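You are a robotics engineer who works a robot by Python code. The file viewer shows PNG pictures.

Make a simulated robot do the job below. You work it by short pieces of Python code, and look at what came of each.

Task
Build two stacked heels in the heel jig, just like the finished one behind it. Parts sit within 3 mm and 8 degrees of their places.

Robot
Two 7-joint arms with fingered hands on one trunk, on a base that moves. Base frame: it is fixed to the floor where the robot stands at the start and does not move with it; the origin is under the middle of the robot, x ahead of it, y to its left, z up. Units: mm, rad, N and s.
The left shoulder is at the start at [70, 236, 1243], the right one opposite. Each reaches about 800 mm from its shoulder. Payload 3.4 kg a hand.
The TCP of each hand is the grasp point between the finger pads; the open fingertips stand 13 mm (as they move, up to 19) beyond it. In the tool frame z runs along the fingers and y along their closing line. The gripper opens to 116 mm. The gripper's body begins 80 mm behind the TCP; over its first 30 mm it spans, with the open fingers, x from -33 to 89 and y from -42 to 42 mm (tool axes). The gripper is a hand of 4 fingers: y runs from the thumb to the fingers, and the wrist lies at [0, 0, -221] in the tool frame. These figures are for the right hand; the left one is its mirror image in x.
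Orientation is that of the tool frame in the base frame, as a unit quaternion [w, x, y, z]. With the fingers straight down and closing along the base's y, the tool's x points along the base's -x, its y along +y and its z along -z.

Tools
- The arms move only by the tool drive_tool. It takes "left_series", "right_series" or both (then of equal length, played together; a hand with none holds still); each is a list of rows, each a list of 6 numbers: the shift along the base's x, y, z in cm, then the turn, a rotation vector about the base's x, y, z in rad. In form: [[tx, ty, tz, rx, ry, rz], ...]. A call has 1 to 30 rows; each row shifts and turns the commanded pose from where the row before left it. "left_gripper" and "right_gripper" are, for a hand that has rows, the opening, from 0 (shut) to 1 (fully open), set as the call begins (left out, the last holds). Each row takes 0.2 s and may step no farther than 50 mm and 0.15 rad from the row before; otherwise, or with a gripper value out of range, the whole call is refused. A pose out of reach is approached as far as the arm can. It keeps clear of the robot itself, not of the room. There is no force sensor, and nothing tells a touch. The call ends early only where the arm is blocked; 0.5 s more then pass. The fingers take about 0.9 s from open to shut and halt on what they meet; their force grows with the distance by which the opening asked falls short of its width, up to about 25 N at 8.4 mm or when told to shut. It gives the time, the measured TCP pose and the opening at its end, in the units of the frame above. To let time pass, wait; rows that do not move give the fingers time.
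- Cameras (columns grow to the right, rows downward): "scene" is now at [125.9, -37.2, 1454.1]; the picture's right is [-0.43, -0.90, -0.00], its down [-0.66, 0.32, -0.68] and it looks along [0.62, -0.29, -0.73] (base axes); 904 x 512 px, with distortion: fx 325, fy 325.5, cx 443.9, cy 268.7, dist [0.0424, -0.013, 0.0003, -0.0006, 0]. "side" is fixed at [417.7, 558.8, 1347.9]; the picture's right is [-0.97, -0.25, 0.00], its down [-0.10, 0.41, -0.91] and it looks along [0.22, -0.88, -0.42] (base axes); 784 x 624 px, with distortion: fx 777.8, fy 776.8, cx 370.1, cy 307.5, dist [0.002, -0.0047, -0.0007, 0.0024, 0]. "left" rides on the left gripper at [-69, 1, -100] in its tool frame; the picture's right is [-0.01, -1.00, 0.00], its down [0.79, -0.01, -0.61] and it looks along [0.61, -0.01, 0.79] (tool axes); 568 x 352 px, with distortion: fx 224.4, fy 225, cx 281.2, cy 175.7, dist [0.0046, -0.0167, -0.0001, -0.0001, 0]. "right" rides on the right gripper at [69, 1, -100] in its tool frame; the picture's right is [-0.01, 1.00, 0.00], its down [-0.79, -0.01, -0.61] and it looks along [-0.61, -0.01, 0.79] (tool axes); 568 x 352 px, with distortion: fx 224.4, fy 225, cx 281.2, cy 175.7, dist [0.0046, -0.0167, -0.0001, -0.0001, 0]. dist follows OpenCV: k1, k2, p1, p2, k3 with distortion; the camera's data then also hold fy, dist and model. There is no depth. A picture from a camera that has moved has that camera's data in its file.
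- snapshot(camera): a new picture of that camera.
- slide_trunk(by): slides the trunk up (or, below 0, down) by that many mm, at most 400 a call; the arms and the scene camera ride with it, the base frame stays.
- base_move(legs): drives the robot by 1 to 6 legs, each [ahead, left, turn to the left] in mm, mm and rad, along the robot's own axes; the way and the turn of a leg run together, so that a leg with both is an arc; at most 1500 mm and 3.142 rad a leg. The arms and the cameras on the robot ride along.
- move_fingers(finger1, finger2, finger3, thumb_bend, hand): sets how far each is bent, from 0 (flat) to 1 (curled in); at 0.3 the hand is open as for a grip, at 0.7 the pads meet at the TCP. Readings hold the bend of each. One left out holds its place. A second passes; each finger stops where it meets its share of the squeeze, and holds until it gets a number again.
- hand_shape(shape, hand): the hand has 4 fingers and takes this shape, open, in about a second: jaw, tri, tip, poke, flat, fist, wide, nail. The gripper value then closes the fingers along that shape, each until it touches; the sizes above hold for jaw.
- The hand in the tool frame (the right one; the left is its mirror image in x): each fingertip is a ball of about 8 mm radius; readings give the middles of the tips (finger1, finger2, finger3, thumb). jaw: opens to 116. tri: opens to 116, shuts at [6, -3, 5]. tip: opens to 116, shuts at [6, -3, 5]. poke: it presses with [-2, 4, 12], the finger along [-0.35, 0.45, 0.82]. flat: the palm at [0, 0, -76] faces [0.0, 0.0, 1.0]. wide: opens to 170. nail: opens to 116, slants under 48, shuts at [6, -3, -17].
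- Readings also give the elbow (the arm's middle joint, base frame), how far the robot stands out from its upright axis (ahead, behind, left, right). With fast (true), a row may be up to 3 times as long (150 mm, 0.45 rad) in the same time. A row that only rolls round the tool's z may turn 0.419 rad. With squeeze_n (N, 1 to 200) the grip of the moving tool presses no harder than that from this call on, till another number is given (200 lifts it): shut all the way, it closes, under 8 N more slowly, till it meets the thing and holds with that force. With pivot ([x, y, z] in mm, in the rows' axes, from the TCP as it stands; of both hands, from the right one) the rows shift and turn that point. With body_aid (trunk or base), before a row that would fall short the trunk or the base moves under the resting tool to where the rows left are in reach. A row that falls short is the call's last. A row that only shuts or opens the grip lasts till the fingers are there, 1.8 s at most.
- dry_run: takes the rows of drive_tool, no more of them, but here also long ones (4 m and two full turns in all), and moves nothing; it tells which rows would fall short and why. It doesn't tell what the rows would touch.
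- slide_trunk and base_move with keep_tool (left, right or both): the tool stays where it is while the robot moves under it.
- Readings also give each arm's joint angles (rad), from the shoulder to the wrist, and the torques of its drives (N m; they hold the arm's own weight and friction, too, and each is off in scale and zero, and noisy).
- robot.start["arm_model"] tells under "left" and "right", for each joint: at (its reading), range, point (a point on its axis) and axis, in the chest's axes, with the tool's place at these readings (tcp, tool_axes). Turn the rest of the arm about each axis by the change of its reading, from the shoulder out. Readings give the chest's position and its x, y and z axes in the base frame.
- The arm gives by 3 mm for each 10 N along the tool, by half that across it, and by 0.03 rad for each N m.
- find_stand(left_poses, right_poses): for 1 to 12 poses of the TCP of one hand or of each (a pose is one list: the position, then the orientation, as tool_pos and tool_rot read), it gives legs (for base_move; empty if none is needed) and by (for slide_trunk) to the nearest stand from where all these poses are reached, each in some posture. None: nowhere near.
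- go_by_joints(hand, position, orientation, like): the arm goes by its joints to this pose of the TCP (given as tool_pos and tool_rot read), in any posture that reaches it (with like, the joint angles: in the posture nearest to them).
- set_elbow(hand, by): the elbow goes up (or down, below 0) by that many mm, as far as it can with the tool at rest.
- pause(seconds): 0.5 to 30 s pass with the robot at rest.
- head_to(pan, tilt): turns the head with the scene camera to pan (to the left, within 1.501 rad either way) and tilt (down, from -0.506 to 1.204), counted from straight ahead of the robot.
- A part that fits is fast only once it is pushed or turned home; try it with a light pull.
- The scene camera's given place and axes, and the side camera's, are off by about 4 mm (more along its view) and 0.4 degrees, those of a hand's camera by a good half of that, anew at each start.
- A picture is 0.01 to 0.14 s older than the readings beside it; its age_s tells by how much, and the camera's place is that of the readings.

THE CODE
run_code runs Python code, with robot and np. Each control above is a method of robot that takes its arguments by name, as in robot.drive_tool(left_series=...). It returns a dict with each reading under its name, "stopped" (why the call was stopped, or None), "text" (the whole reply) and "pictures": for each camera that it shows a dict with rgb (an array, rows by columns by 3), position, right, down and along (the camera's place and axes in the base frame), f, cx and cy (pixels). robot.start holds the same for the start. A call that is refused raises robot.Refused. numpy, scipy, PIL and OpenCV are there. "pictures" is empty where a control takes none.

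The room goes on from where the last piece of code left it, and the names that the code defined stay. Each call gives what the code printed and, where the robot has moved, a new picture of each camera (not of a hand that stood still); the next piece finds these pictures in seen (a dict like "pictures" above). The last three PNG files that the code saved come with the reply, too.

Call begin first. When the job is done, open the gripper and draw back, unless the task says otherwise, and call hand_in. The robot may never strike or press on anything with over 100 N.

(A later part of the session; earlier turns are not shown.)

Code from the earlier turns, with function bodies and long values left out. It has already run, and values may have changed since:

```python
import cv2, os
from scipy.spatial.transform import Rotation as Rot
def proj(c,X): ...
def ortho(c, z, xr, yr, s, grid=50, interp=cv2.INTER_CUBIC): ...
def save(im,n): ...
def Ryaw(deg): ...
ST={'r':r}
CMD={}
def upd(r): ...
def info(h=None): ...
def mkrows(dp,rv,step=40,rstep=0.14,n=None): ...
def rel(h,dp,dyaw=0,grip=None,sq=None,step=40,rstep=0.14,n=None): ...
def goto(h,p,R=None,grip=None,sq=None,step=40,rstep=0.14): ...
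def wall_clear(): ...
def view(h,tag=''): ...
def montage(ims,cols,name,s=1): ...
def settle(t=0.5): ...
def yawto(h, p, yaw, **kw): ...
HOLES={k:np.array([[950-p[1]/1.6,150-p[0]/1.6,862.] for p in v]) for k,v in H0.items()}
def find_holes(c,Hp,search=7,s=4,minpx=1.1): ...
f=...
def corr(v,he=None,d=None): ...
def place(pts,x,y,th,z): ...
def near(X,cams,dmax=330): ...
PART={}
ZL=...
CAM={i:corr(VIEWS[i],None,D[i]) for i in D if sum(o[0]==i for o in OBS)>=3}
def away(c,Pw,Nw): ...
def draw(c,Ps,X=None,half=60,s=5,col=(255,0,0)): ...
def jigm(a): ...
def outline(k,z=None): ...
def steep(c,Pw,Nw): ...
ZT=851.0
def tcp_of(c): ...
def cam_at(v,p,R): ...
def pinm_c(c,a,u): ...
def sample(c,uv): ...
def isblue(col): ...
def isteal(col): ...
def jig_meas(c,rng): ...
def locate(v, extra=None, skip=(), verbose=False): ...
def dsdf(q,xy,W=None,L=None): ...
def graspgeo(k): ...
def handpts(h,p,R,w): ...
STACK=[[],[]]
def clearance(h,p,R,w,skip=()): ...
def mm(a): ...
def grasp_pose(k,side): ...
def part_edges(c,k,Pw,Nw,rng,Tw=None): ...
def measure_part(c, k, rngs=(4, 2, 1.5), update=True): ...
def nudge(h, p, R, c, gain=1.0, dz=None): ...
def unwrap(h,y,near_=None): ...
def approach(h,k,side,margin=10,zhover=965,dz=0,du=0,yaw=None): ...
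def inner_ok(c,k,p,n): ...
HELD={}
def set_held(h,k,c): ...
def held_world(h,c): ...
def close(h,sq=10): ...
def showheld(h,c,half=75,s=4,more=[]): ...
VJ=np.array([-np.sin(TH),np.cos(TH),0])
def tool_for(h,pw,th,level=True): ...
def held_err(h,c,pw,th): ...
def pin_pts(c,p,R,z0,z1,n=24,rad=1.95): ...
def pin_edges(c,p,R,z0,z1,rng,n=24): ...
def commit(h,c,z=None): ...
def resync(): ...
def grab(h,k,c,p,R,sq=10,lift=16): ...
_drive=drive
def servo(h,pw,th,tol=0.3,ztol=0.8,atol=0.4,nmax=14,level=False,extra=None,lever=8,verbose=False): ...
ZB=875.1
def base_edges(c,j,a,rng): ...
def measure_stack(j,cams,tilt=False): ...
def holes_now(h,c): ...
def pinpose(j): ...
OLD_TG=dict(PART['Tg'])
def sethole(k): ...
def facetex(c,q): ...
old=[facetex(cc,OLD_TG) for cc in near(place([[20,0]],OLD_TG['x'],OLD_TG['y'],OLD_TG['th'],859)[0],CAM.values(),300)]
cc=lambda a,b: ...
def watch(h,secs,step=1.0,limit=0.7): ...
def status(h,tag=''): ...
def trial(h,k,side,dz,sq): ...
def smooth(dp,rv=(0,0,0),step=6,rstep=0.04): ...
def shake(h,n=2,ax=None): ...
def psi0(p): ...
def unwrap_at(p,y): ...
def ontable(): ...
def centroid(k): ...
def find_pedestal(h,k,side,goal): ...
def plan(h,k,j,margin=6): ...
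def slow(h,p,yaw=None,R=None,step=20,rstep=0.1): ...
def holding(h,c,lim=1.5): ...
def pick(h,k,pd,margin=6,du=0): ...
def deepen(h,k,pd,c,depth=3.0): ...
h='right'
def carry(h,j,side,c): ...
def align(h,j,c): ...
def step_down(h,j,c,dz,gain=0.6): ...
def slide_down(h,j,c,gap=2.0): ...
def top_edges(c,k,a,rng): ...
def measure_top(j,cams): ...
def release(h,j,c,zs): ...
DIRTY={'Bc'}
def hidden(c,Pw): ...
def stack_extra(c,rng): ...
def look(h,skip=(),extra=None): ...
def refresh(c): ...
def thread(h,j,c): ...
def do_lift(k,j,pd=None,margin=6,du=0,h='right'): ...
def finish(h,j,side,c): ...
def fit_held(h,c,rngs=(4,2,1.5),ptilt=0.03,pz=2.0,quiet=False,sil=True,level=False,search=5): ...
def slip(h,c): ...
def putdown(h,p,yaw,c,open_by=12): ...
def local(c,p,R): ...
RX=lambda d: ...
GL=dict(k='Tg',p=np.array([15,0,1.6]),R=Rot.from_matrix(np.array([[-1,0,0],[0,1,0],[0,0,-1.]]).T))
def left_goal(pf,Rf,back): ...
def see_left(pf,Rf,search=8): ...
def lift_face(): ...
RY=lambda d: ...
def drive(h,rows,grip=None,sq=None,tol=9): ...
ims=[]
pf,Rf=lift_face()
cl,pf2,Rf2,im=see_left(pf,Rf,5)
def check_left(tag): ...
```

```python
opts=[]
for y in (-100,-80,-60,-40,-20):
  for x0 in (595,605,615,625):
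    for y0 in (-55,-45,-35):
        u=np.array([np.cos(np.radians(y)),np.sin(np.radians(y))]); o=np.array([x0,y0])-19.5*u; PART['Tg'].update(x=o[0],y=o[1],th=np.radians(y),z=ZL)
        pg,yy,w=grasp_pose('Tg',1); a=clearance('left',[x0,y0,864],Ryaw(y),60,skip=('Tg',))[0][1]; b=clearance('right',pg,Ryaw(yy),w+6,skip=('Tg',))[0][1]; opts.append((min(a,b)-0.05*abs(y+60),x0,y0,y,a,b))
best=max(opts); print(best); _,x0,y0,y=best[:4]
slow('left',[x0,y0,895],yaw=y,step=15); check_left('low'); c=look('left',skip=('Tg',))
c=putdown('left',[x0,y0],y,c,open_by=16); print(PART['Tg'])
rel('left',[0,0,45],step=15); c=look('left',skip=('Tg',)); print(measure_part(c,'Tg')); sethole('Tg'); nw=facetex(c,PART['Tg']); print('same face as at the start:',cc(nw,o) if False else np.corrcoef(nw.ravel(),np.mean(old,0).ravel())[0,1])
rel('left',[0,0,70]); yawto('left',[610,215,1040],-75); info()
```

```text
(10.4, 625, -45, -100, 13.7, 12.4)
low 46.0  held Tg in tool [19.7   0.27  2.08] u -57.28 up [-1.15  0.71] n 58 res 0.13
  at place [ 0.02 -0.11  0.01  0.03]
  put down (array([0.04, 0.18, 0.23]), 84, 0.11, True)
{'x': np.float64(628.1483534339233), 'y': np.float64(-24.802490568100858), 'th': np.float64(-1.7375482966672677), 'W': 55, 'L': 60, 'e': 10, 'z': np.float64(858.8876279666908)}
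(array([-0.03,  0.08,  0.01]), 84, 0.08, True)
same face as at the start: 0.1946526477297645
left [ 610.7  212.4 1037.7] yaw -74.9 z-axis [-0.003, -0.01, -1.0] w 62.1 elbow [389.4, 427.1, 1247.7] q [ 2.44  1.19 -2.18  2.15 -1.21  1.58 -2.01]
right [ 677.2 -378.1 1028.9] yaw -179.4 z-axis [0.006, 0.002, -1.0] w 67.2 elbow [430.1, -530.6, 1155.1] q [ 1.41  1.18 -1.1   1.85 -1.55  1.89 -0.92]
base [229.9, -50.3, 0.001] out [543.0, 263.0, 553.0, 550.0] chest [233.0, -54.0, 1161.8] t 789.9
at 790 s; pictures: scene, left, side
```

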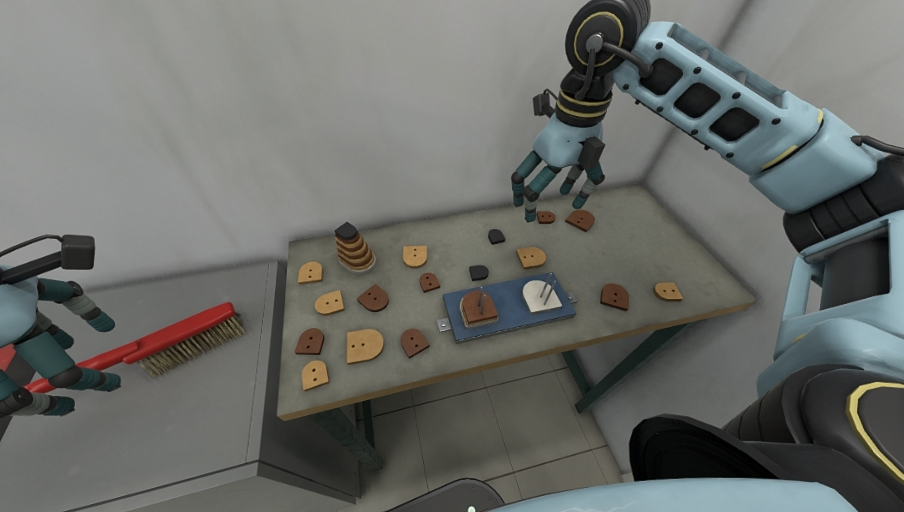

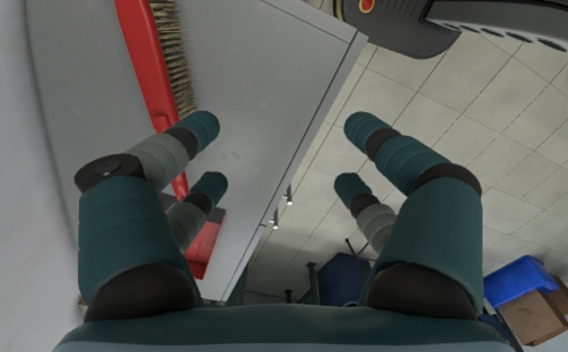

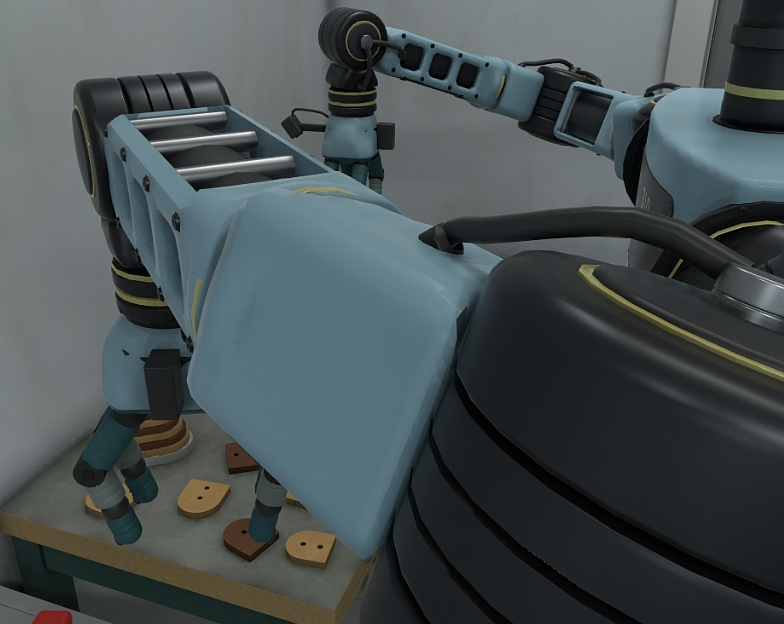

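```python
def facetex(c,q,lo=4,hi=24):
    R=q['W']/2; u,v=np.meshgrid(np.arange(-10,q['L']-10,.25),np.arange(-R,R,.25)+.125,indexing='ij'); Pw=place(np.c_[u.ravel(),v.ravel()],q['x'],q['y'],q['th'],q['z']); uv=proj(c,Pw).astype(np.float32).reshape(u.shape+(2,))
    im=cv2.remap(c['rgb'].astype(np.float32),uv[...,0],uv[...,1],cv2.INTER_LINEAR); m=(dsdf(q,Pw)<-2.5).reshape(u.shape)&(np.hypot(u,v)>5)&(np.hypot(u-16,v)>5)
    m&=cv2.erode((im[...,0]>1.4*im[...,2]).astype(np.uint8)|(np.hypot(u,v)<5)|(np.hypot(u-16,v)<5),np.ones((9,9),np.uint8))>0
    g=np.log(im[...,0]+im[...,1]+1); f=lambda s:cv2.GaussianBlur(g*m,(0,0),s)/(cv2.GaussianBlur(m*1.,(0,0),s)+1e-6); return (f(lo)-f(hi))*m
cor=lambda a,b:round(float(np.corrcoef(a.ravel(),b.ravel())[0,1]),2)
now=[]
for p,y in [((630,-130,985),90),((640,-110,985),130),((660,-60,985),180)]:
    yawto('right',p,y); c=look('right',skip=('Tg',)); measure_part(c,'Tg'); now.append(facetex(c,PART['Tg'],3,14))
oldc=near(place([[20,0]],OLD_TG['x'],OLD_TG['y'],OLD_TG['th'],859)[0],CAM.values(),300); old=[facetex(cc_,OLD_TG,3,14) for cc_ in oldc]
o=np.mean(old,0); n_=np.mean(now,0)
print('now vs now',[cor(a,n_) for a in now],'old vs old',[cor(a,o) for a in old],'now vs old',cor(n_,o),'mirrored',cor(n_[:,::-1],o))
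show=lambda a:np.repeat(np.clip(128+a*4000,0,255).astype(np.uint8)[...,None],3,2)
montage([show(a) for a in [o,n_]+now+old[:3]],8,'a.png')
```

```text
now vs now [0.94, 0.93, 0.92] old vs old [0.93, 0.84, 0.9, 0.91, 0.89] now vs old 0.91 mirrored 0.21
at 799 s; pictures: scene, right, side, a.png
```

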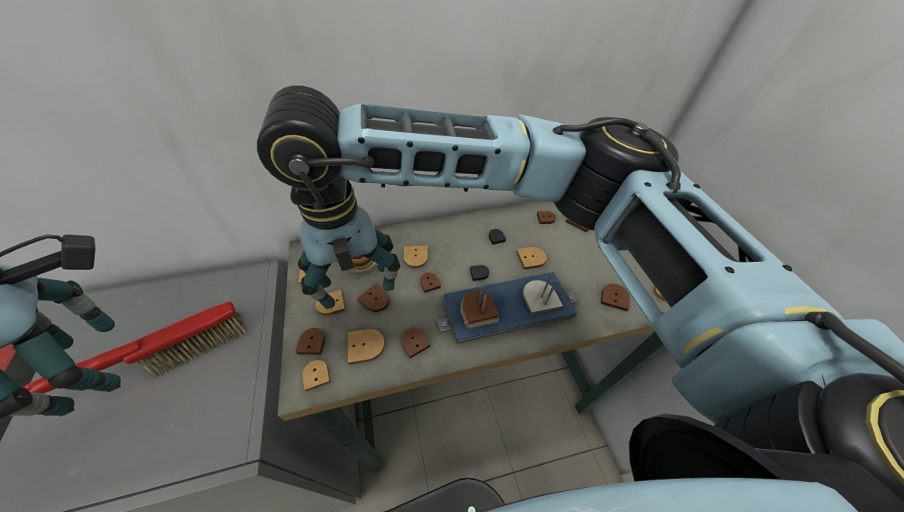

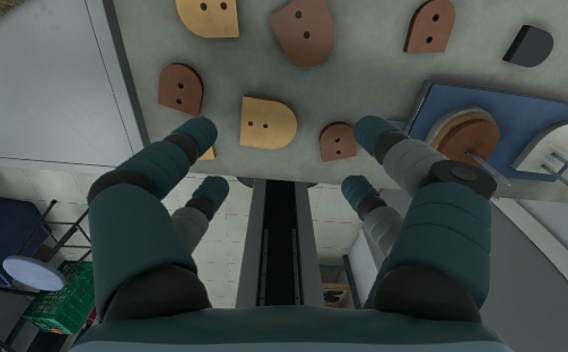

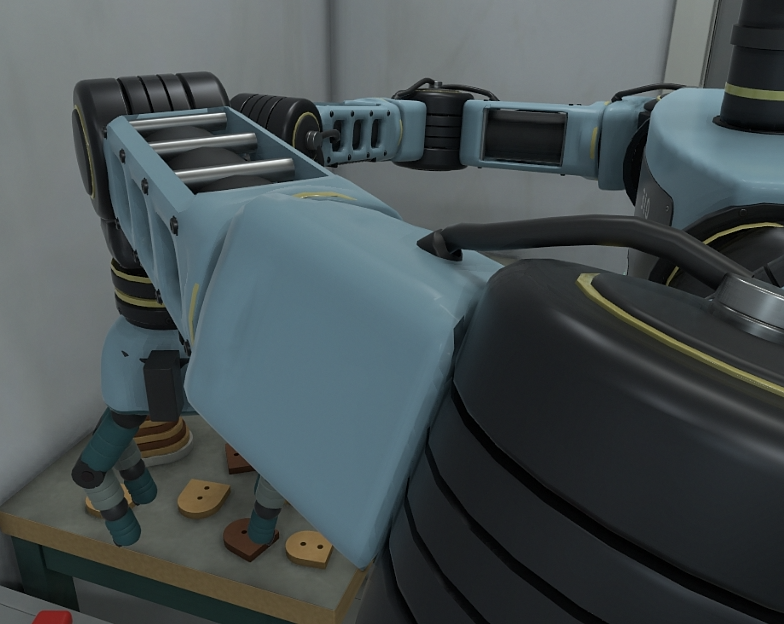

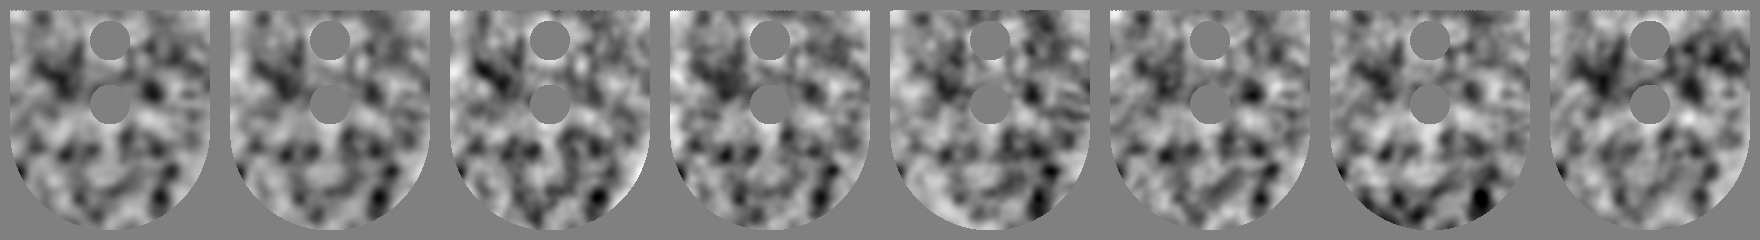

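```python
upd(robot.set_elbow(hand='left',by=-70)); sethole('Tg')
ims=do_lift('Tg',1); montage(ims,3,'a.png')
```

```text
Tg side 1 yaw 350 q7 -176 [('Tc', 11.7), ('Bc', 13.2), ('Ba', 16.9)] {'cost': 119, 'b': 'Bc', 'y': np.float64(319.1679309306618), 'p': array([ 602.86, -121.25,  868.59]), 'm': np.float64(13.8), 'y0': np.float64(350.38322544649185), 'cl': ('tab', 14.8), 'path': ('Bc', 7.6), 'side': 1}
Tg side -1 yaw 170 q7 4 [('Tc', 11.7), ('Bc', 13.2), ('Ba', 16.9)] {'cost': 93, 'b': 'Bc', 'y': np.float64(169.16793093066175), 'p': array([ 602.86, -121.25,  868.59]), 'm': np.float64(10.8), 'y0': np.float64(170.38322544649185), 'cl': ('tab', 7.4), 'path': ('Bc', 7.6), 'side': -1}
 part moved (array([-0.18, -0.28,  0.18]), 84, 0.1, True) loc (1, [13]) nudge [  1.72  -0.23 -31.59] [ 0.32  0.11 -0.32]
 part moved (array([ 0.09, -0.04,  0.03]), 84, 0.13, True) loc (1, [7]) nudge [ -0.83  -0.16 -10.44] [-0.15  0.22  0.2 ]
 err [-0.09 -1.18 -3.68] [ 0.07  0.04 -0.16] (array([-0.15,  0.34, -0.05]), 84, 0.19, True) w 60.2
  tcp z 863.58 err [1.15 0.07]
  closed w 51.8 [[18.6, 34.0, 3.8], [-18.5, 33.7, 3.2], [-18.5, -34.5, 4.6], [18.5, -33.8, 3.6]]
  held Tg in tool [  1.08 -16.77   4.51] u -0.14 up [-0.16  0.03] n 71 res 0.13
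  lifted [-0.05 -0.04  0.04  0.03]
  over pedestal [-0.02 -0.08  0.07 -0.08]
  pressed: tcp z err -1.29 [-0.12 -0.16]
  held Tg in tool [  1.09 -16.34   0.45] u 0.34 up [0.11 0.02] n 65 res 0.14
  off pedestal [ 0.23 -0.48  0.19 -0.58]
  held Tg in tool [  1.15 -16.24   0.79] u -0.12 up [0.18 1.2 ] n 63 res 0.08
  up [-0.02 -0.12 -0.05 -0.15]
  over pins [-0.12 -0.26 -0.11 -0.25]
  held Tg in tool [  1.06 -16.31   1.15] u 0.37 up [0.32 0.52] n 64 res 0.13
   servo [1.12, 1.12, 1.09, 0.89, 0.09] [-0.05 -0.02 -0.61] -0.37 (1, [34, 0, 44, 2]) [0.19 0.16 0.2 ] True
   top z 950.7 went 4.8 of 4.5 xy [-1.24 -0.1 ] slip [-0.    0.17 -0.14] [ 0.27  0.72 -0.28] 64
   top z 946.4 went 4.3 of 4.0 xy [-0.19 -0.32] slip [ 0.03  0.19 -0.23] [ 0.27  0.87 -0.4 ] 68
   top z 941.0 went 5.4 of 5.0 xy [-0.    0.13] slip [ 0.03  0.18 -0.14] [ 0.32  0.63 -0.29] 68
   top z 929.5 went 11.5 of 11.0 xy [-0.1   0.57] slip [ 0.03  0.14 -0.08] [ 0.21  0.45 -0.07] 68
   top z 919.3 went 10.2 of 11.0 xy [ 0.55 -0.12] slip [ 0.05  0.07 -0.07] [0.12 0.46 0.05] 64
   top z 907.4 went 11.9 of 11.0 xy [ 0.68 -0.24] slip [ 0.05  0.11 -0.2 ] [ 0.43  0.49 -0.38] 62
   top z 896.6 went 10.8 of 11.0 xy [0.96 0.33] slip [ 0.1   0.12 -0.34] [ 0.64  0.4  -0.25] 60
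   top z 887.8 went 8.8 of 8.5 xy [-0.07  0.7 ] slip [ 0.19  0.08 -0.17] [-0.06  0.16  0.25] 62
   top z 885.6 went 2.2 of 2.7 xy [-0.06  0.43] slip [ 0.13  0.1  -0.31] [ 0.49  0.12 -0.07] 62
right hand would fall short: row 8, 9 (row 8: joint 7 at its end (1 is at the shoulder); short by 3.0 mm and 0.122 rad; another posture of the arm reaches the last pose; with body_aid the robot looks for a place from which the rows are in reach)
right fingertips at the last pose, as now bent (base frame): [[606.0, -289.0, 983.0], [638.0, -310.0, 984.0], [594.0, -379.0, 984.0], [562.0, -359.0, 984.0]]
Traceback (most recent call last):
  File "code46", line 28, in release
    yawto(h,pw+[15,0,990]+(25 if j==1 else -25)*VJ,y-65*s); cams.append(look(h))
    ~~~~~^^^^^^^^^^^^^^^^^^^^^^^^^^^^^^^^^^^^^^^^^^^^^^^^^
  File "code9", line 6, in yawto
    r=drive(h,mkrows(np.array(p,float)-p0,[0,0,np.radians(dy)],kw.get('step',40),kw.get('rstep',0.14)),kw.get('grip'),kw.get('sq')); ST['yaw_'+h]=yaw; return r
  File "code53", line 6, in drive
    r=_drive(h,rows,grip,sq,tol); e=r[h+'_elbow']
  File "code10", line 9, in drive
    if 'every row is in reach' not in t: print(t); raise RuntimeError('dry run')
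                                                   ^^^^^^^^^^^^^^^^^^^^^^^^^^^^^
RuntimeError: dry run
at 851 s; pictures: scene, right, side
```

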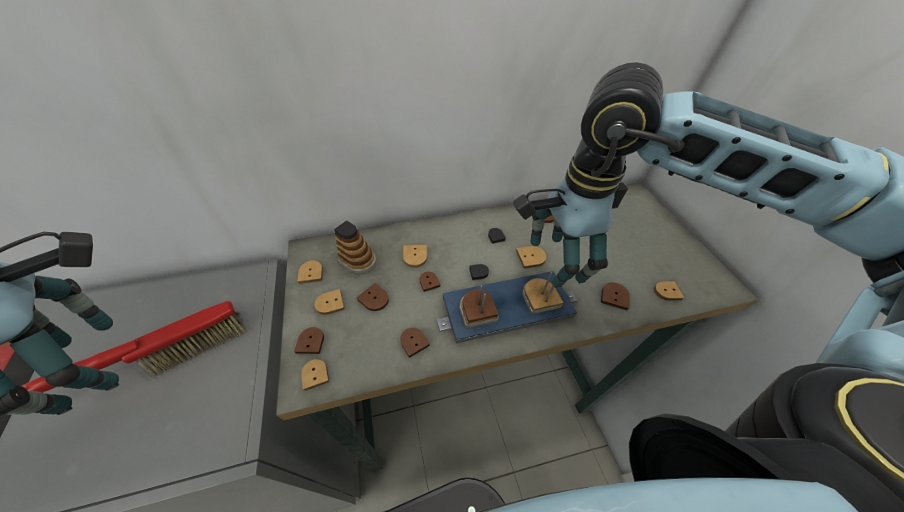

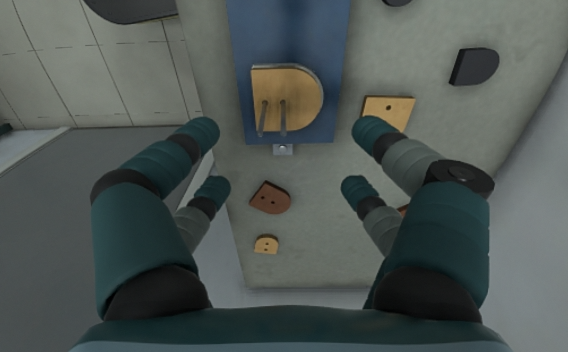

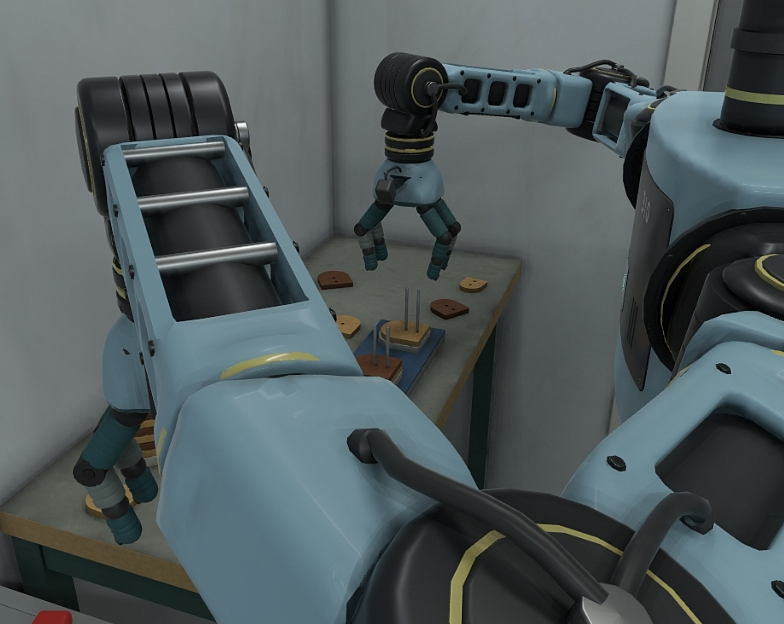

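```python
def check_stack(h,j,cams):
    k=STACK[j][-1]; pw,th=pinpose(j); y=ST['yaw_'+h]
    yawto(h,pw+[15 if y<180 else -5,0,990]+(25 if j==1 else -25)*VJ,y-65); cams.append(look(h))
    measure_stack(j,cams); dz=measure_top(j,cams); PART[k]['z']+=0.6*dz
    return dz,[draw(cc,[outline(k)],pw+[10,0,PART[k]['z']+10],70,3) for cc in (cams[0],cams[-1])]
def release(h,j,c,zs):
    k=HELD[h]['k']; w=ST['r'][h+'_gripper_width']; drive(h,[[0]*6]*3,grip=(w+16)/116,sq=6)
    pw,th=pinpose(j); PART[k].update(x=pw[0],y=pw[1],th=th,z=zs); STACK[j].append(k)
    rel(h,[0,0,20],step=10); cams=[look(h)]; goto(h,[*CMD[h][0][:2],max(985,CMD[h][0][2]+12)],step=25); cams.append(look(h))
    return check_stack(h,j,cams)
def step_down(h,j,c,dz,gain=0.6):
    pw,th=pinpose(j); e,a=held_err(h,c,pw,th); z0=held_world(h,c)[0][2]
    rel(h,[gain*e[0],gain*e[1],-dz],step=4); c=look(h,extra=stack_extra); e,a=held_err(h,c,pw,th); z=held_world(h,c)[0][2]; s=slip(h,c)
    print('   z %.1f went %.1f/%.1f xy %.1f %.1f slip %.1f tilt %.1f'%(z,z0-z,dz,e[0],e[1],s[0][2],np.abs(s[1][:2]).max())); return c,z0-z,s
def approach(h,k,side,margin=10,zhover=965,dz=0,du=0,yaw=None):
    p,y,w=grasp_pose(k,side); y=unwrap(h,y) if yaw is None else yaw; p[2]+=dz
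    if CMD[h][0][2]<zhover-1: goto(h,[*CMD[h][0][:2],zhover])
    yawto(h,[p[0],p[1],max(zhover,975)],y,grip=(w+margin)/116); goto(h,[p[0],p[1],ZT+13+45],Ryaw(y))
    for zz in (14,4):
        c=look(h,skip=(k,)); m=measure_part(c,k); p,y2,w=grasp_pose(k,side); p[2]+=dz; p[:2]+=du*np.array([np.cos(PART[k]['th']),np.sin(PART[k]['th'])])
        if np.linalg.norm(m[0][:2])>1.2 or m[1]<20: print(' part moved',m)
        if zz==4 and np.linalg.norm((p-tcp_of(c)[0])[:2])>1.5: nudge(h,p+[0,0,13],Ryaw(y2),c); c=look(h,skip=(k,))
        e=nudge(h,p+[0,0,zz],Ryaw(y2),c)
    c=look(h,skip=(k,)); m=measure_part(c,k); print(' around it',p-tcp_of(c)[0],m)
    return c,p,Ryaw(y2)
dz,ims=check_stack(h,1,[look(h)]); refresh(look(h))
ims+=do_lift('Bg',1); montage(ims,5,'a.png',0.8)
```

```text
stack 1 base off seat [0.29 1.04] -1.26 deg moved [0.03 0.  ] tilt [0. 0.] n [(29, 30), (44, 36)] res 0.49
  top Tg off pins [-0.3  -0.18] 1.0 deg z err -0.39 n [62, 46] res 0.09
Bg side 1 yaw 29 q7 54 [('wall', 11.7), ('Bf', 16.6), ('Tf', 81.9)] {'cost': 176, 'b': 'Tf', 'y': np.float64(29.747986343868448), 'p': array([ 702.58, -404.67,  868.59]), 'm': np.float64(8.8), 'y0': np.float64(28.6651562923268), 'cl': ('jig', 9.2), 'path': ('Tf', 7.6), 'side': 1}
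Bg side -1 yaw 209 q7 -126 [('wall', -2.9), ('Bf', 16.6), ('Tf', 81.9)] None
 around it [-1.08 -0.65 -4.3 ] (array([ 0.06, -0.03,  0.05]), 57, 0.09, True)
  tcp z 863.21 err [0.05 0.34]
  closed w 48.0 [[19.2, 32.7, 3.7], [-19.2, 32.1, 4.1], [-18.8, -31.3, 4.5], [19.3, -30.7, 4.0]]
  held Bg in tool [-0.69 16.79  4.75] u 0.25 up [-0.31 -0.11] n 69 res 0.16
  lifted [-0.03 -0.14 -0.16 -0.11]
  over pedestal [-0.24 -0.22 -0.16 -0.24]
  pressed: tcp z err -0.32 [-0.86 -1.  ]
  held Bg in tool [-0.72 16.12  1.47] u 0.63 up [-0.07 -0.29] n 67 res 0.11
  off pedestal [ 0.1  -0.57  0.16 -0.5 ]
  held Bg in tool [-0.8  16.22  2.1 ] u 0.16 up [ 0.46 -1.03] n 52 res 0.13
  up [0.57 0.23 0.57 0.23]
  over pins [0.5  0.03 0.44 0.07]
  held Bg in tool [-0.91 16.47  2.23] u 0.28 up [ 0.23 -0.77] n 58 res 0.08
   servo [2.56, 0.27] [ 0.24 -0.14  0.06] 0.34 (0, [56, 54, 33, 8]) [0.19 0.17 0.21] True
   z 950.1 went 4.8/4.5 xy -0.8 -0.3 slip 0.1 tilt 0.7
   z 946.0 went 4.1/4.0 xy -0.8 -0.5 slip 0.1 tilt 0.5
   z 940.6 went 5.5/5.0 xy -0.9 -0.1 slip 0.0 tilt 0.9
   z 928.3 went 12.3/11.0 xy 0.6 0.3 slip 0.0 tilt 0.5
   z 918.4 went 9.9/11.0 xy 0.1 -0.2 slip 0.2 tilt 0.8
   z 907.3 went 11.0/11.0 xy -0.9 0.1 slip 0.0 tilt 0.5
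   z 896.8 went 10.5/11.0 xy 0.7 0.5 slip 0.0 tilt 0.7
   z 892.6 went 4.2/4.0 xy -0.7 -0.2 slip -0.1 tilt 0.5
  stack 1 base off seat [ 0.3  -0.11] -1.10 deg moved [ 0.01 -1.15] tilt [ 0. -0.] n [(8, 72), (29, 40), (13, 72)] res 0.46
  top Bg off pins [0.52 0.62] -0.5 deg z err -0.30 n [49, 57, 68] res 0.18
DONE [['W1', 'Td', 'Be'], ['W2', 'Tg', 'Bg']] dz -0.30
at 910 s; pictures: scene, right, side, a.png
```

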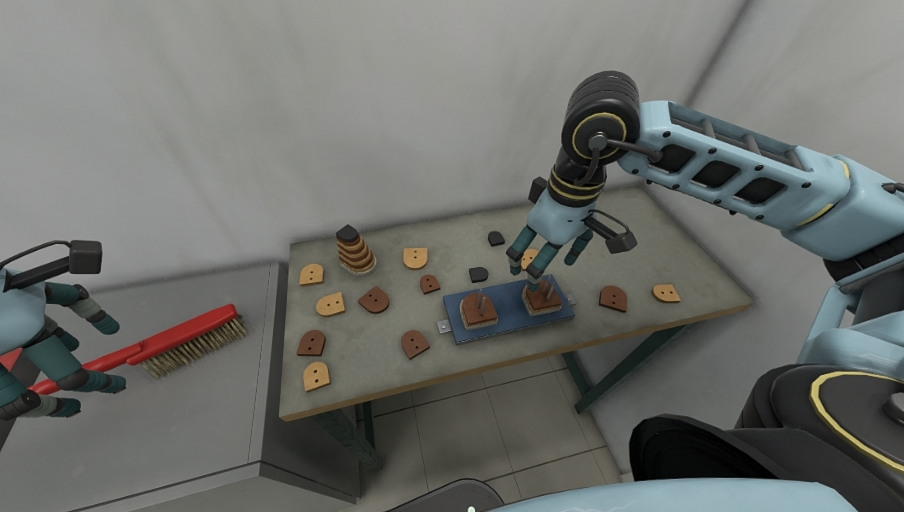

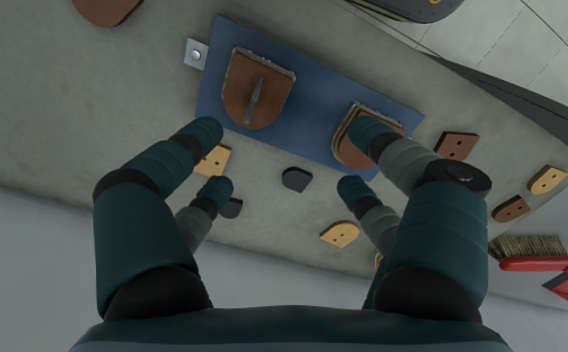

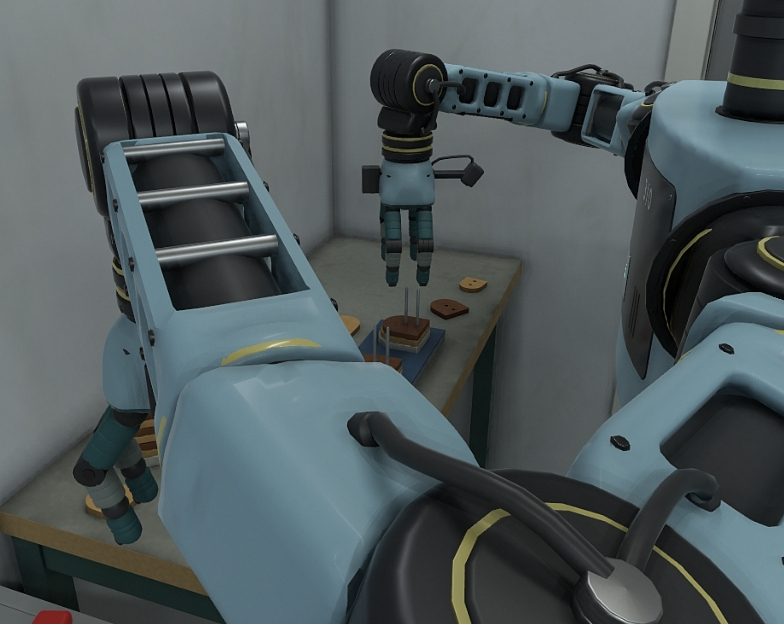

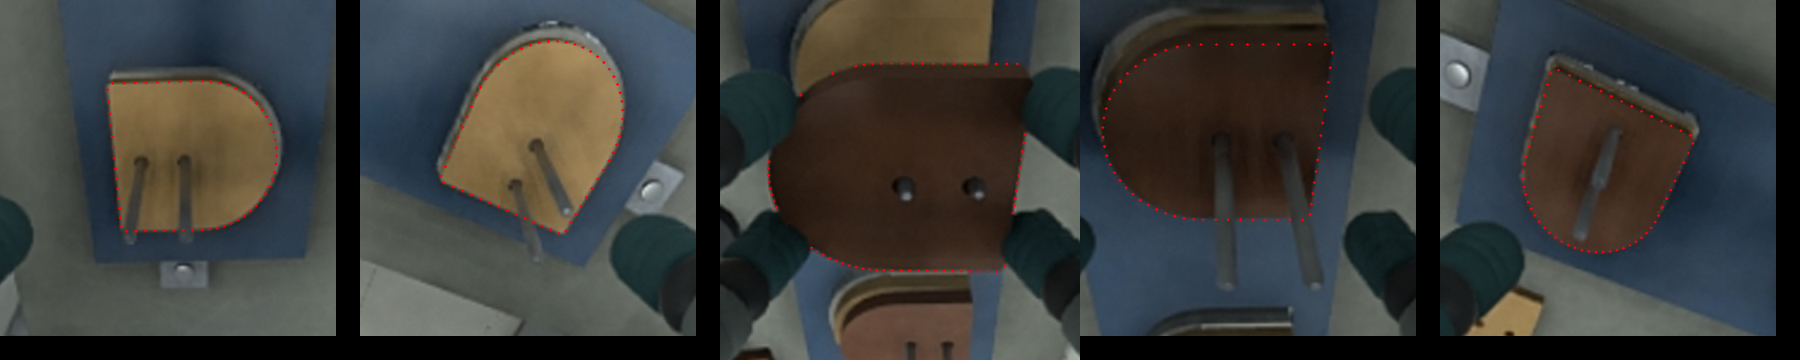

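```python
_base_edges=base_edges
def base_edges(c,j,a,rng):
    pts,p,n,ok=_base_edges(c,j,a,rng)
    return pts,p,n,ok&(len(STACK[j])==1)
def check_stack(h,j,cams):
    k=STACK[j][-1]; pw,th=pinpose(j); y=ST['yaw_'+h]; z=max(990,CMD[h][0][2])
    if y<180: yawto(h,pw+[10,0,z]-20*VJ,y-65)
    else: yawto(h,pw+[0,0,z]+25*VJ,y-65)
    cams.append(look(h))
    if PART[k]['z']<ZB+60: measure_stack(j,cams)
    dz=measure_top(j,cams); PART[k]['z']+=0.6*dz
    return dz,[draw(cc,[outline(k)],pw+[10,0,PART[k]['z']+10],70,3) for cc in (cams[0],cams[-1])]
yawto(h,[600,-370,985],84); dz,_=check_stack(h,1,[look(h)])
ims=do_lift('Tf',1); ims+=do_lift('Te',0); montage(ims,6,'a.png',0.7)
```

```text
stack 1 base off seat [ 0.42 -0.02] -1.68 deg moved [0.12 0.09] tilt [0. 0.] n [(0, 38), (0, 56)] res 0.26
  top Bg off pins [0.33 0.58] 0.2 deg z err -0.13 n [61, 59] res 0.11
Tf side 1 yaw -9 q7 129 [('W2', 21.4), ('jig', 26.3), ('K1', 27.3)] {'cost': 97, 'b': 'K1', 'y': np.float64(-8.235229920963206), 'p': array([ 779.14, -360.51,  869.34]), 'm': np.float64(13.6), 'y0': np.float64(-8.90883467752002), 'cl': ('wall', 16.4), 'path': ('K1', 6.9), 'side': 1}
Tf side -1 yaw 171 q7 -51 [('jig', 26.3), ('K1', 27.3), ('W2', 42.5)] {'cost': 109, 'b': 'K1', 'y': np.float64(211.7647700790368), 'p': array([ 779.14, -360.51,  869.34]), 'm': np.float64(16.2), 'y0': np.float64(171.09116532247998), 'cl': ('wall', 4.3), 'path': ('wall', 4.3), 'side': -1}
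 around it [ 0.42 -0.36 -2.62] (array([-0.35, -0.15,  0.03]), 84, 0.07, True)
  tcp z 864.48 err [-0.38 -0.73]
  closed w 44.8 [[19.0, 30.9, 4.8], [-19.1, 31.3, 5.3], [-19.2, -30.6, 3.6], [18.9, -29.7, 3.8]]
  held Tf in tool [ 0.11 14.72  4.88] u -0.02 up [-0.13  0.09] n 71 res 0.09
  lifted [-0.28 -0.18 -0.29 -0.05]
  over pedestal [-0.36 -0.26 -0.35 -0.22]
  pressed: tcp z err 1.05 [ 0.21 -0.3 ]
  held Tf in tool [ 0.07 14.39  2.08] u -0.11 up [-0.13 -0.03] n 66 res 0.08
  off pedestal [-0.29 -0.63 -0.25 -0.64]
  held Tf in tool [ 0.03 14.28  2.71] u -0.32 up [-1.14 -0.42] n 68 res 0.12
  up [ 0.1   0.47 -0.14  0.43]
  over pins [0.09 0.43 0.02 0.46]
  held Tf in tool [-0.05 14.3   2.4 ] u -0.41 up [-1.77 -0.48] n 56 res 0.11
   servo [2.3, 1.21, 1.42, 0.47, 0.42, 0.96, 0.65, 0.6, 0.67, 0.46] [ 0.46 -0.02  0.01] -0.39 (0, [57, 55, 23, 9]) [0.19 0.19 0.22] True
   z 951.5 went 3.4/4.5 xy 0.7 0.2 slip -0.1 tilt 0.4
   z 946.6 went 4.9/4.0 xy 0.3 -0.3 slip -0.4 tilt 0.5
   z 942.2 went 4.4/5.0 xy -0.1 -0.6 slip -0.1 tilt 0.1
   z 931.1 went 11.1/11.0 xy -0.3 -1.0 slip 0.4 tilt 0.7
   z 919.3 went 11.8/11.0 xy 0.8 -0.0 slip 0.2 tilt 0.4
   z 908.1 went 11.2/11.0 xy -0.2 0.2 slip 0.1 tilt 0.5
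   z 903.6 went 4.5/4.5 xy -0.2 -0.2 slip 0.2 tilt 0.5
   z 901.0 went 2.5/3.0 xy -0.3 -0.5 slip 0.1 tilt 0.4
  stack 1 base off seat [ 0.2  -0.34] -1.32 deg moved [-0.22 -0.31] tilt [ 0. -0.] n [(0, 44), (0, 20), (0, 24)] res 0.27
  top Tf off pins [0.6  0.19] -0.2 deg z err 0.21 n [67, 71, 65] res 0.14
DONE [['W1', 'Td', 'Be'], ['W2', 'Tg', 'Bg', 'Tf']] dz 0.21
Te side 1 yaw 252 q7 -117 [('Bd', 2.9), ('model', 19.6), ('wall', 27.5)] {'cost': 93, 'b': 'Bd', 'y': np.float64(243.5655497347837), 'p': array([ 712.65, -185.12,  868.59]), 'm': np.float64(13.8), 'y0': np.float64(252.10329017590425), 'cl': ('jig', 2.6), 'path': ('jig', 5.8), 'side': 1}
Te side -1 yaw 72 q7 63 [('Bd', 2.9), ('wall', 27.5), ('Bb', 49.7)] {'cost': 97, 'b': 'Bd', 'y': np.float64(63.5655497347837), 'p': array([ 712.65, -185.12,  868.59]), 'm': np.float64(13.8), 'y0': np.float64(72.10329017590428), 'cl': ('jig', 2.6), 'path': ('jig', 5.8), 'side': -1}
 around it [-1.54  0.8  -5.15] (array([ 0.88, -0.84, -0.06]), 84, 0.14, True)
  tcp z 863.0 err [ 0.85 -1.82]
  closed w 44.6 [[19.4, 30.5, 3.3], [-19.0, 31.3, 3.6], [-19.2, -31.7, 5.5], [19.0, -29.3, 3.5]]
  held Te in tool [-0.75 14.44  4.8 ] u -1.16 up [ 0.13 -0.11] n 68 res 0.14
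  lifted [-0.72 -0.05 -0.67 -0.07]
  over pedestal [ 0.07 -0.46  0.21 -0.17]
  pressed: tcp z err -0.99 [0.37 0.5 ]
  held Te in tool [-0.58 14.45  0.43] u -1.24 up [ 0.17 -0.18] n 64 res 0.15
  off pedestal [-0.31 -0.55 -0.2  -0.58]
  held Te in tool [-0.74 14.36  0.99] u -1.04 up [-0.04 -0.66] n 62 res 0.12
  up [-0.2  -0.62 -0.03 -0.38]
  over pins [ 0.02 -0.55  0.05 -0.42]
  held Te in tool [-0.72 14.4   1.47] u -1.09 up [-0.52 -0.24] n 60 res 0.11
   servo [1.9, 1.48, 1.16, 0.71, 0.18, 1.11, 0.26, 0.43] [ 0.08 -0.43  0.62] 0.04 (1, [32, 26, 0, 21]) [0.19 0.15 0.17] True
   z 949.5 went 4.8/4.5 xy 0.5 0.1 slip -0.0 tilt 0.2
   z 945.9 went 3.6/4.0 xy -0.2 -0.1 slip -0.1 tilt 0.0
   z 940.0 went 5.9/5.0 xy 0.0 -0.5 slip 0.0 tilt 0.2
   z 928.8 went 11.2/11.0 xy -0.2 0.8 slip 0.3 tilt 0.8
   z 917.8 went 11.0/11.0 xy 0.0 0.1 slip 0.1 tilt 0.4
   z 906.3 went 11.4/11.0 xy -0.1 -0.3 slip -0.1 tilt 0.3
   z 900.7 went 5.6/5.5 xy 1.0 -0.2 slip -0.2 tilt 0.2
  stack 0 base off seat [0.06 0.01] -0.36 deg moved [-0.38  0.31] tilt [-0. -0.] n [(0, 54), (0, 30), (0, 34)] res 0.24
  top Te off pins [-0.51  0.04] -0.9 deg z err -0.10 n [69, 70, 64] res 0.11
  refreshed Bc [-0.14 -0.04 -0.31]
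DONE [['W1', 'Td', 'Be', 'Te'], ['W2', 'Tg', 'Bg', 'Tf']] dz -0.10
at 1046 s; pictures: scene, right, side, a.png
```

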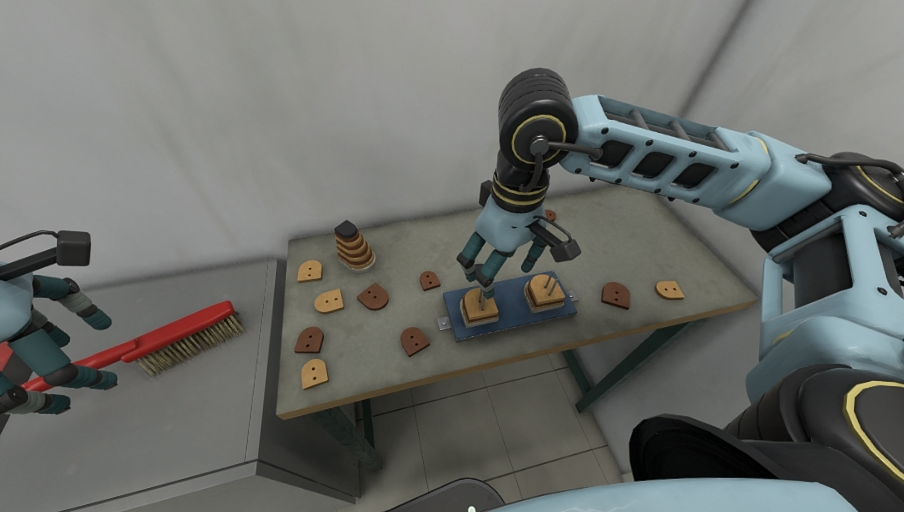

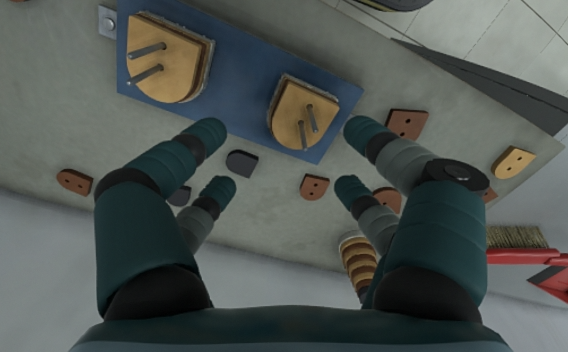

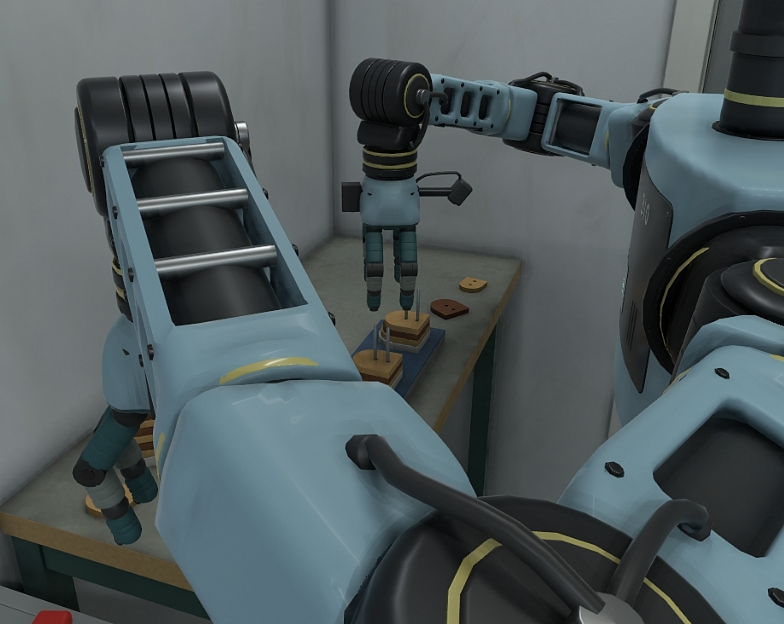

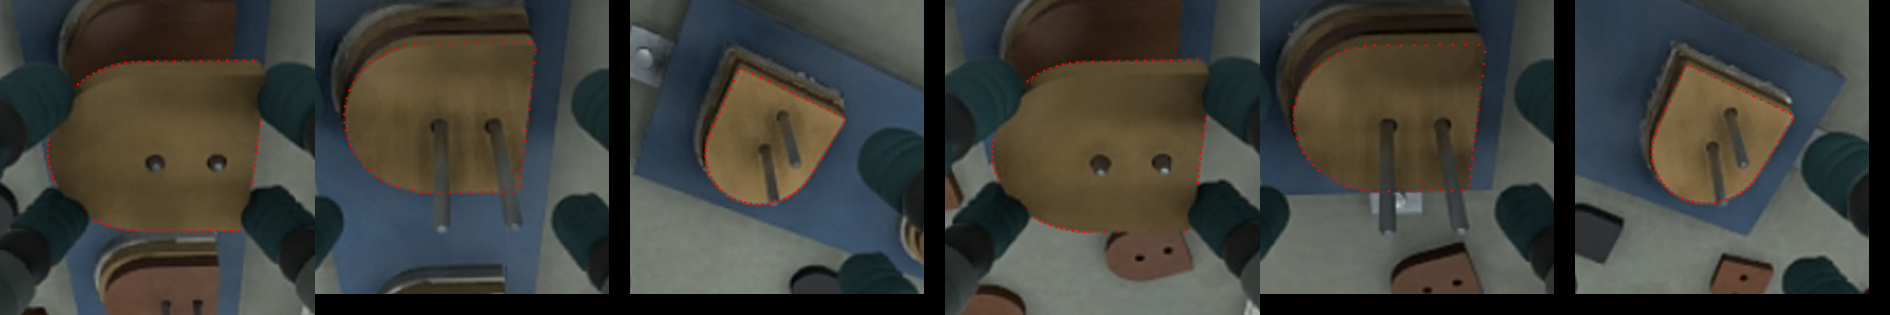

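```python
ims=do_lift('Bh',1); ims+=do_lift('Bb',0,margin=5); montage(ims,6,'a.png',0.7)
```

```text
Bh side 1 yaw 49 q7 58 [('tab', 39.9), ('Th', 40.3), ('jig', 43.0)] {'cost': 106, 'b': 'Th', 'y': np.float64(46.77475594385817), 'p': array([ 540.78, -599.87,  868.59]), 'm': np.float64(10.2), 'y0': np.float64(48.74746796098903), 'cl': ('tab', 134.0), 'path': ('Th', 7.6), 'side': 1}
Bh side -1 yaw 229 q7 -122 [('tab', 39.9), ('Th', 40.3), ('jig', 43.0)] {'cost': 106, 'b': 'Th', 'y': np.float64(226.77475594385817), 'p': array([ 540.78, -599.87,  868.59]), 'm': np.float64(10.2), 'y0': np.float64(228.747467960989), 'cl': ('tab', 134.0), 'path': ('Th', 7.6), 'side': -1}
 part moved (array([ 0.15,  1.67, -0.18]), 45, 0.12, True)
 around it [ 0.17 -1.08 -3.38] (array([-0.08, -1.7 , -0.12]), 51, 0.1, True)
  tcp z 863.54 err [ 0.86 -0.47]
  closed w 41.8 [[19.2, 28.8, 3.8], [-18.9, 27.7, 3.8], [-19.2, -29.1, 5.1], [17.8, -28.7, 5.3]]
  held Bh in tool [-0.5  12.63  5.1 ] u 0.2 up [-0.11 -0.07] n 69 res 0.07
  lifted [-0.07 -0.09 -0.28 -0.2 ]
  over pedestal [-0.2  -0.09 -0.39 -0.24]
  pressed: tcp z err -1.66 [-0.61 -1.8 ]
  held Bh in tool [ 0.21 12.36  0.42] u -0.21 up [-0.04 -0.08] n 64 res 0.19
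  off pedestal [ 0.31 -0.58  0.43 -0.46]
  held Bh in tool [-0.02 12.59  1.3 ] u 0.16 up [-0.63  0.63] n 55 res 0.12
  up [-0.15  0.13 -0.3   0.26]
  over pins [-0.36  0.88 -0.57  0.65]
  held Bh in tool [-0.51 12.38  1.17] u 0.33 up [-0.27  0.08] n 65 res 0.04
   servo [1.43, 0.4, 0.76, 1.73, 1.1, 1.74, 0.23] [ 0.22 -0.08  0.53] 0.17 (0, [64, 79, 27, 8]) [0.18 0.16 0.21] True
   z 950.8 went 3.5/4.5 xy 0.5 -1.0 slip -0.1 tilt 0.2
   z 945.4 went 5.4/4.0 xy -0.5 -3.0 slip 0.0 tilt 0.5
   z 941.2 went 4.3/5.0 xy 0.3 0.3 slip -0.1 tilt 0.3
   z 928.7 went 12.4/11.0 xy 0.7 0.7 slip -0.3 tilt 0.4
   z 918.1 went 10.6/11.0 xy -0.4 0.6 slip 0.2 tilt 0.1
   z 912.7 went 5.4/6.4 xy -0.4 0.2 slip 0.1 tilt 0.1
   z 908.1 went 4.6/4.0 xy -0.2 0.4 slip -0.5 tilt 3.6
  stack 1 base off seat [-0.22 -0.84] 0.03 deg moved [-0.43 -0.51] tilt [-0. -0.] n [(0, 82), (0, 60), (0, 50)] res 0.45
  top Bh off pins [ 0.69 -0.06] -1.2 deg z err -0.28 n [56, 64, 49] res 0.19
DONE [['W1', 'Td', 'Be', 'Te'], ['W2', 'Tg', 'Bg', 'Tf', 'Bh']] dz -0.28
Bb side 1 yaw 299 q7 -142 [('model', 7.6), ('Tb', 13.9), ('Bc', 43.0)] {'cost': 110, 'b': 'Tb', 'y': np.float64(298.24396295764393), 'p': array([728.06,   0.18, 868.59]), 'm': np.float64(8.1), 'y0': np.float64(298.51087976512116), 'cl': ('Ba', 17.4), 'path': ('Tb', 7.6), 'side': 1}
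Bb side -1 yaw 119 q7 38 [('model', 7.6), ('Tb', 13.9), ('Bc', 43.0)] {'cost': 98, 'b': 'Tb', 'y': np.float64(128.24396295764393), 'p': array([729.64,   1.42, 868.59]), 'm': np.float64(9.2), 'y0': np.float64(118.51087976512116), 'cl': ('Ta', 14.5), 'path': ('Tb', 7.6), 'side': -1}
 around it [-0.11 -0.07 -4.28] (array([-0.1 ,  0.19,  0.07]), 54, 0.12, True)
  tcp z 863.43 err [0.14 0.26]
  closed w 41.8 [[18.7, 30.0, 4.3], [-19.0, 27.7, 3.5], [-18.8, -28.9, 3.9], [18.7, -28.1, 3.4]]
  held Bb in tool [-0.57 13.01  4.63] u 1.48 up [-0.1  -0.05] n 68 res 0.09
  lifted [-0.1  -0.09 -0.23 -0.09]
  over pedestal [-0.16 -0.05 -0.27  0.03]
  pressed: tcp z err -0.52 [ 0.45 -0.3 ]
  held Bb in tool [-0.33 12.81  1.13] u 1.29 up [0.14 0.15] n 62 res 0.13
  off pedestal [-0.58 -0.49 -0.52 -0.47]
  held Bb in tool [-0.48 12.54  1.83] u 1.08 up [-0.52 -0.06] n 58 res 0.07
  up [ 0.04  0.23 -0.09  0.26]
Traceback (most recent call last):
  File "code47", line 39, in do_lift
    return finish(h,j,pd['side'],c)
  File "code47", line 41, in finish
    c=carry(h,j,side,c); c,ok=align(h,j,c); holding(h,c,1.0); assert ok
  File "code44", line 5, in carry
    slow(h,[p[0],p[1],985],yaw=y,step=25,rstep=0.12); c=look(h,extra=stack_extra); print('  over pins',holding(h,c)); fit_held(h,c); return c
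                                                                                                       ~~~~~~~^^^^^
  File "code42", line 47, in holding
    if d is None or np.abs(d).max()>lim: raise RuntimeError('grip changed %s'%d)
                                         ^^^^^^^^^^^^^^^^^^^^^^^^^^^^^^^^^^^^^^^
RuntimeError: grip changed None
at 1144 s; pictures: scene, right, side
```

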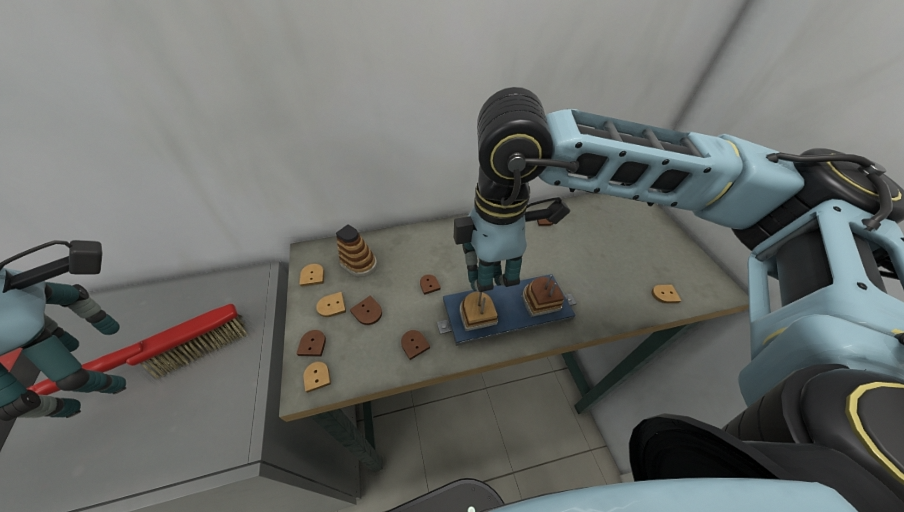

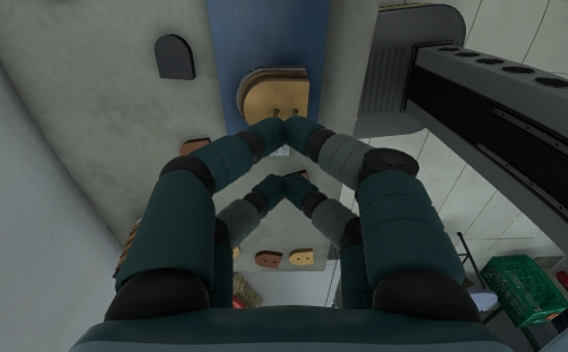

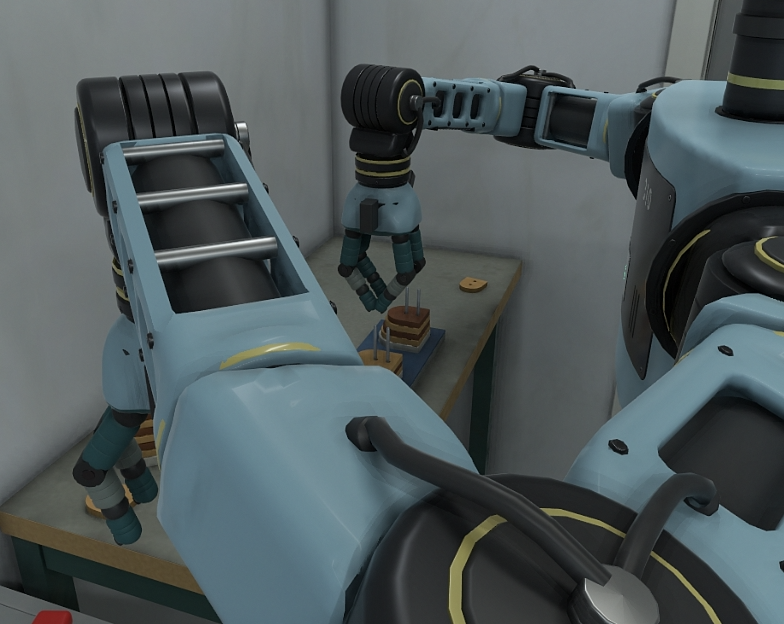

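```python
ST['hold']=None; OLD_BB=dict(PART['Bb'],z=ZL); DIRTY.add('Bb')
yawto(h,[660,-150,990],84,grip=0.8); c=look(h); save(ortho(c,ZL,(560,860),(-200,90),2.4,grid=20),'a.png'); cviews=[c]
for p,y in [((720,-130,990),120),((740,-70,995),170)]:
    yawto(h,p,y); cviews.append(look(h))
for k in ['Ta','Tb','Tc','Ba','Bc','Bd']:
    print(k,[None if (f:=find_holes(cc_,HOLES[k],search=5)) is None else (f[1]-HOLES[k]).mean(0)[:2].round(1).tolist() for cc_ in cviews])
```

```text
Ta [None, None, [-0.0, -0.1]]
Tb [[0.2, -0.4], [-0.0, -0.3], [0.1, -0.4]]
Tc [[-0.0, 0.1], None, [-0.0, 0.1]]
Ba [[0.1, 0.0], [-0.0, 0.1], [0.1, 0.2]]
Bc [[0.0, 0.0], [0.0, -0.0], [0.1, -0.1]]
Bd [[0.2, 0.1], [-0.3, 0.1], [-0.2, -0.4]]
at 1150 s; pictures: scene, right, side, a.png
```

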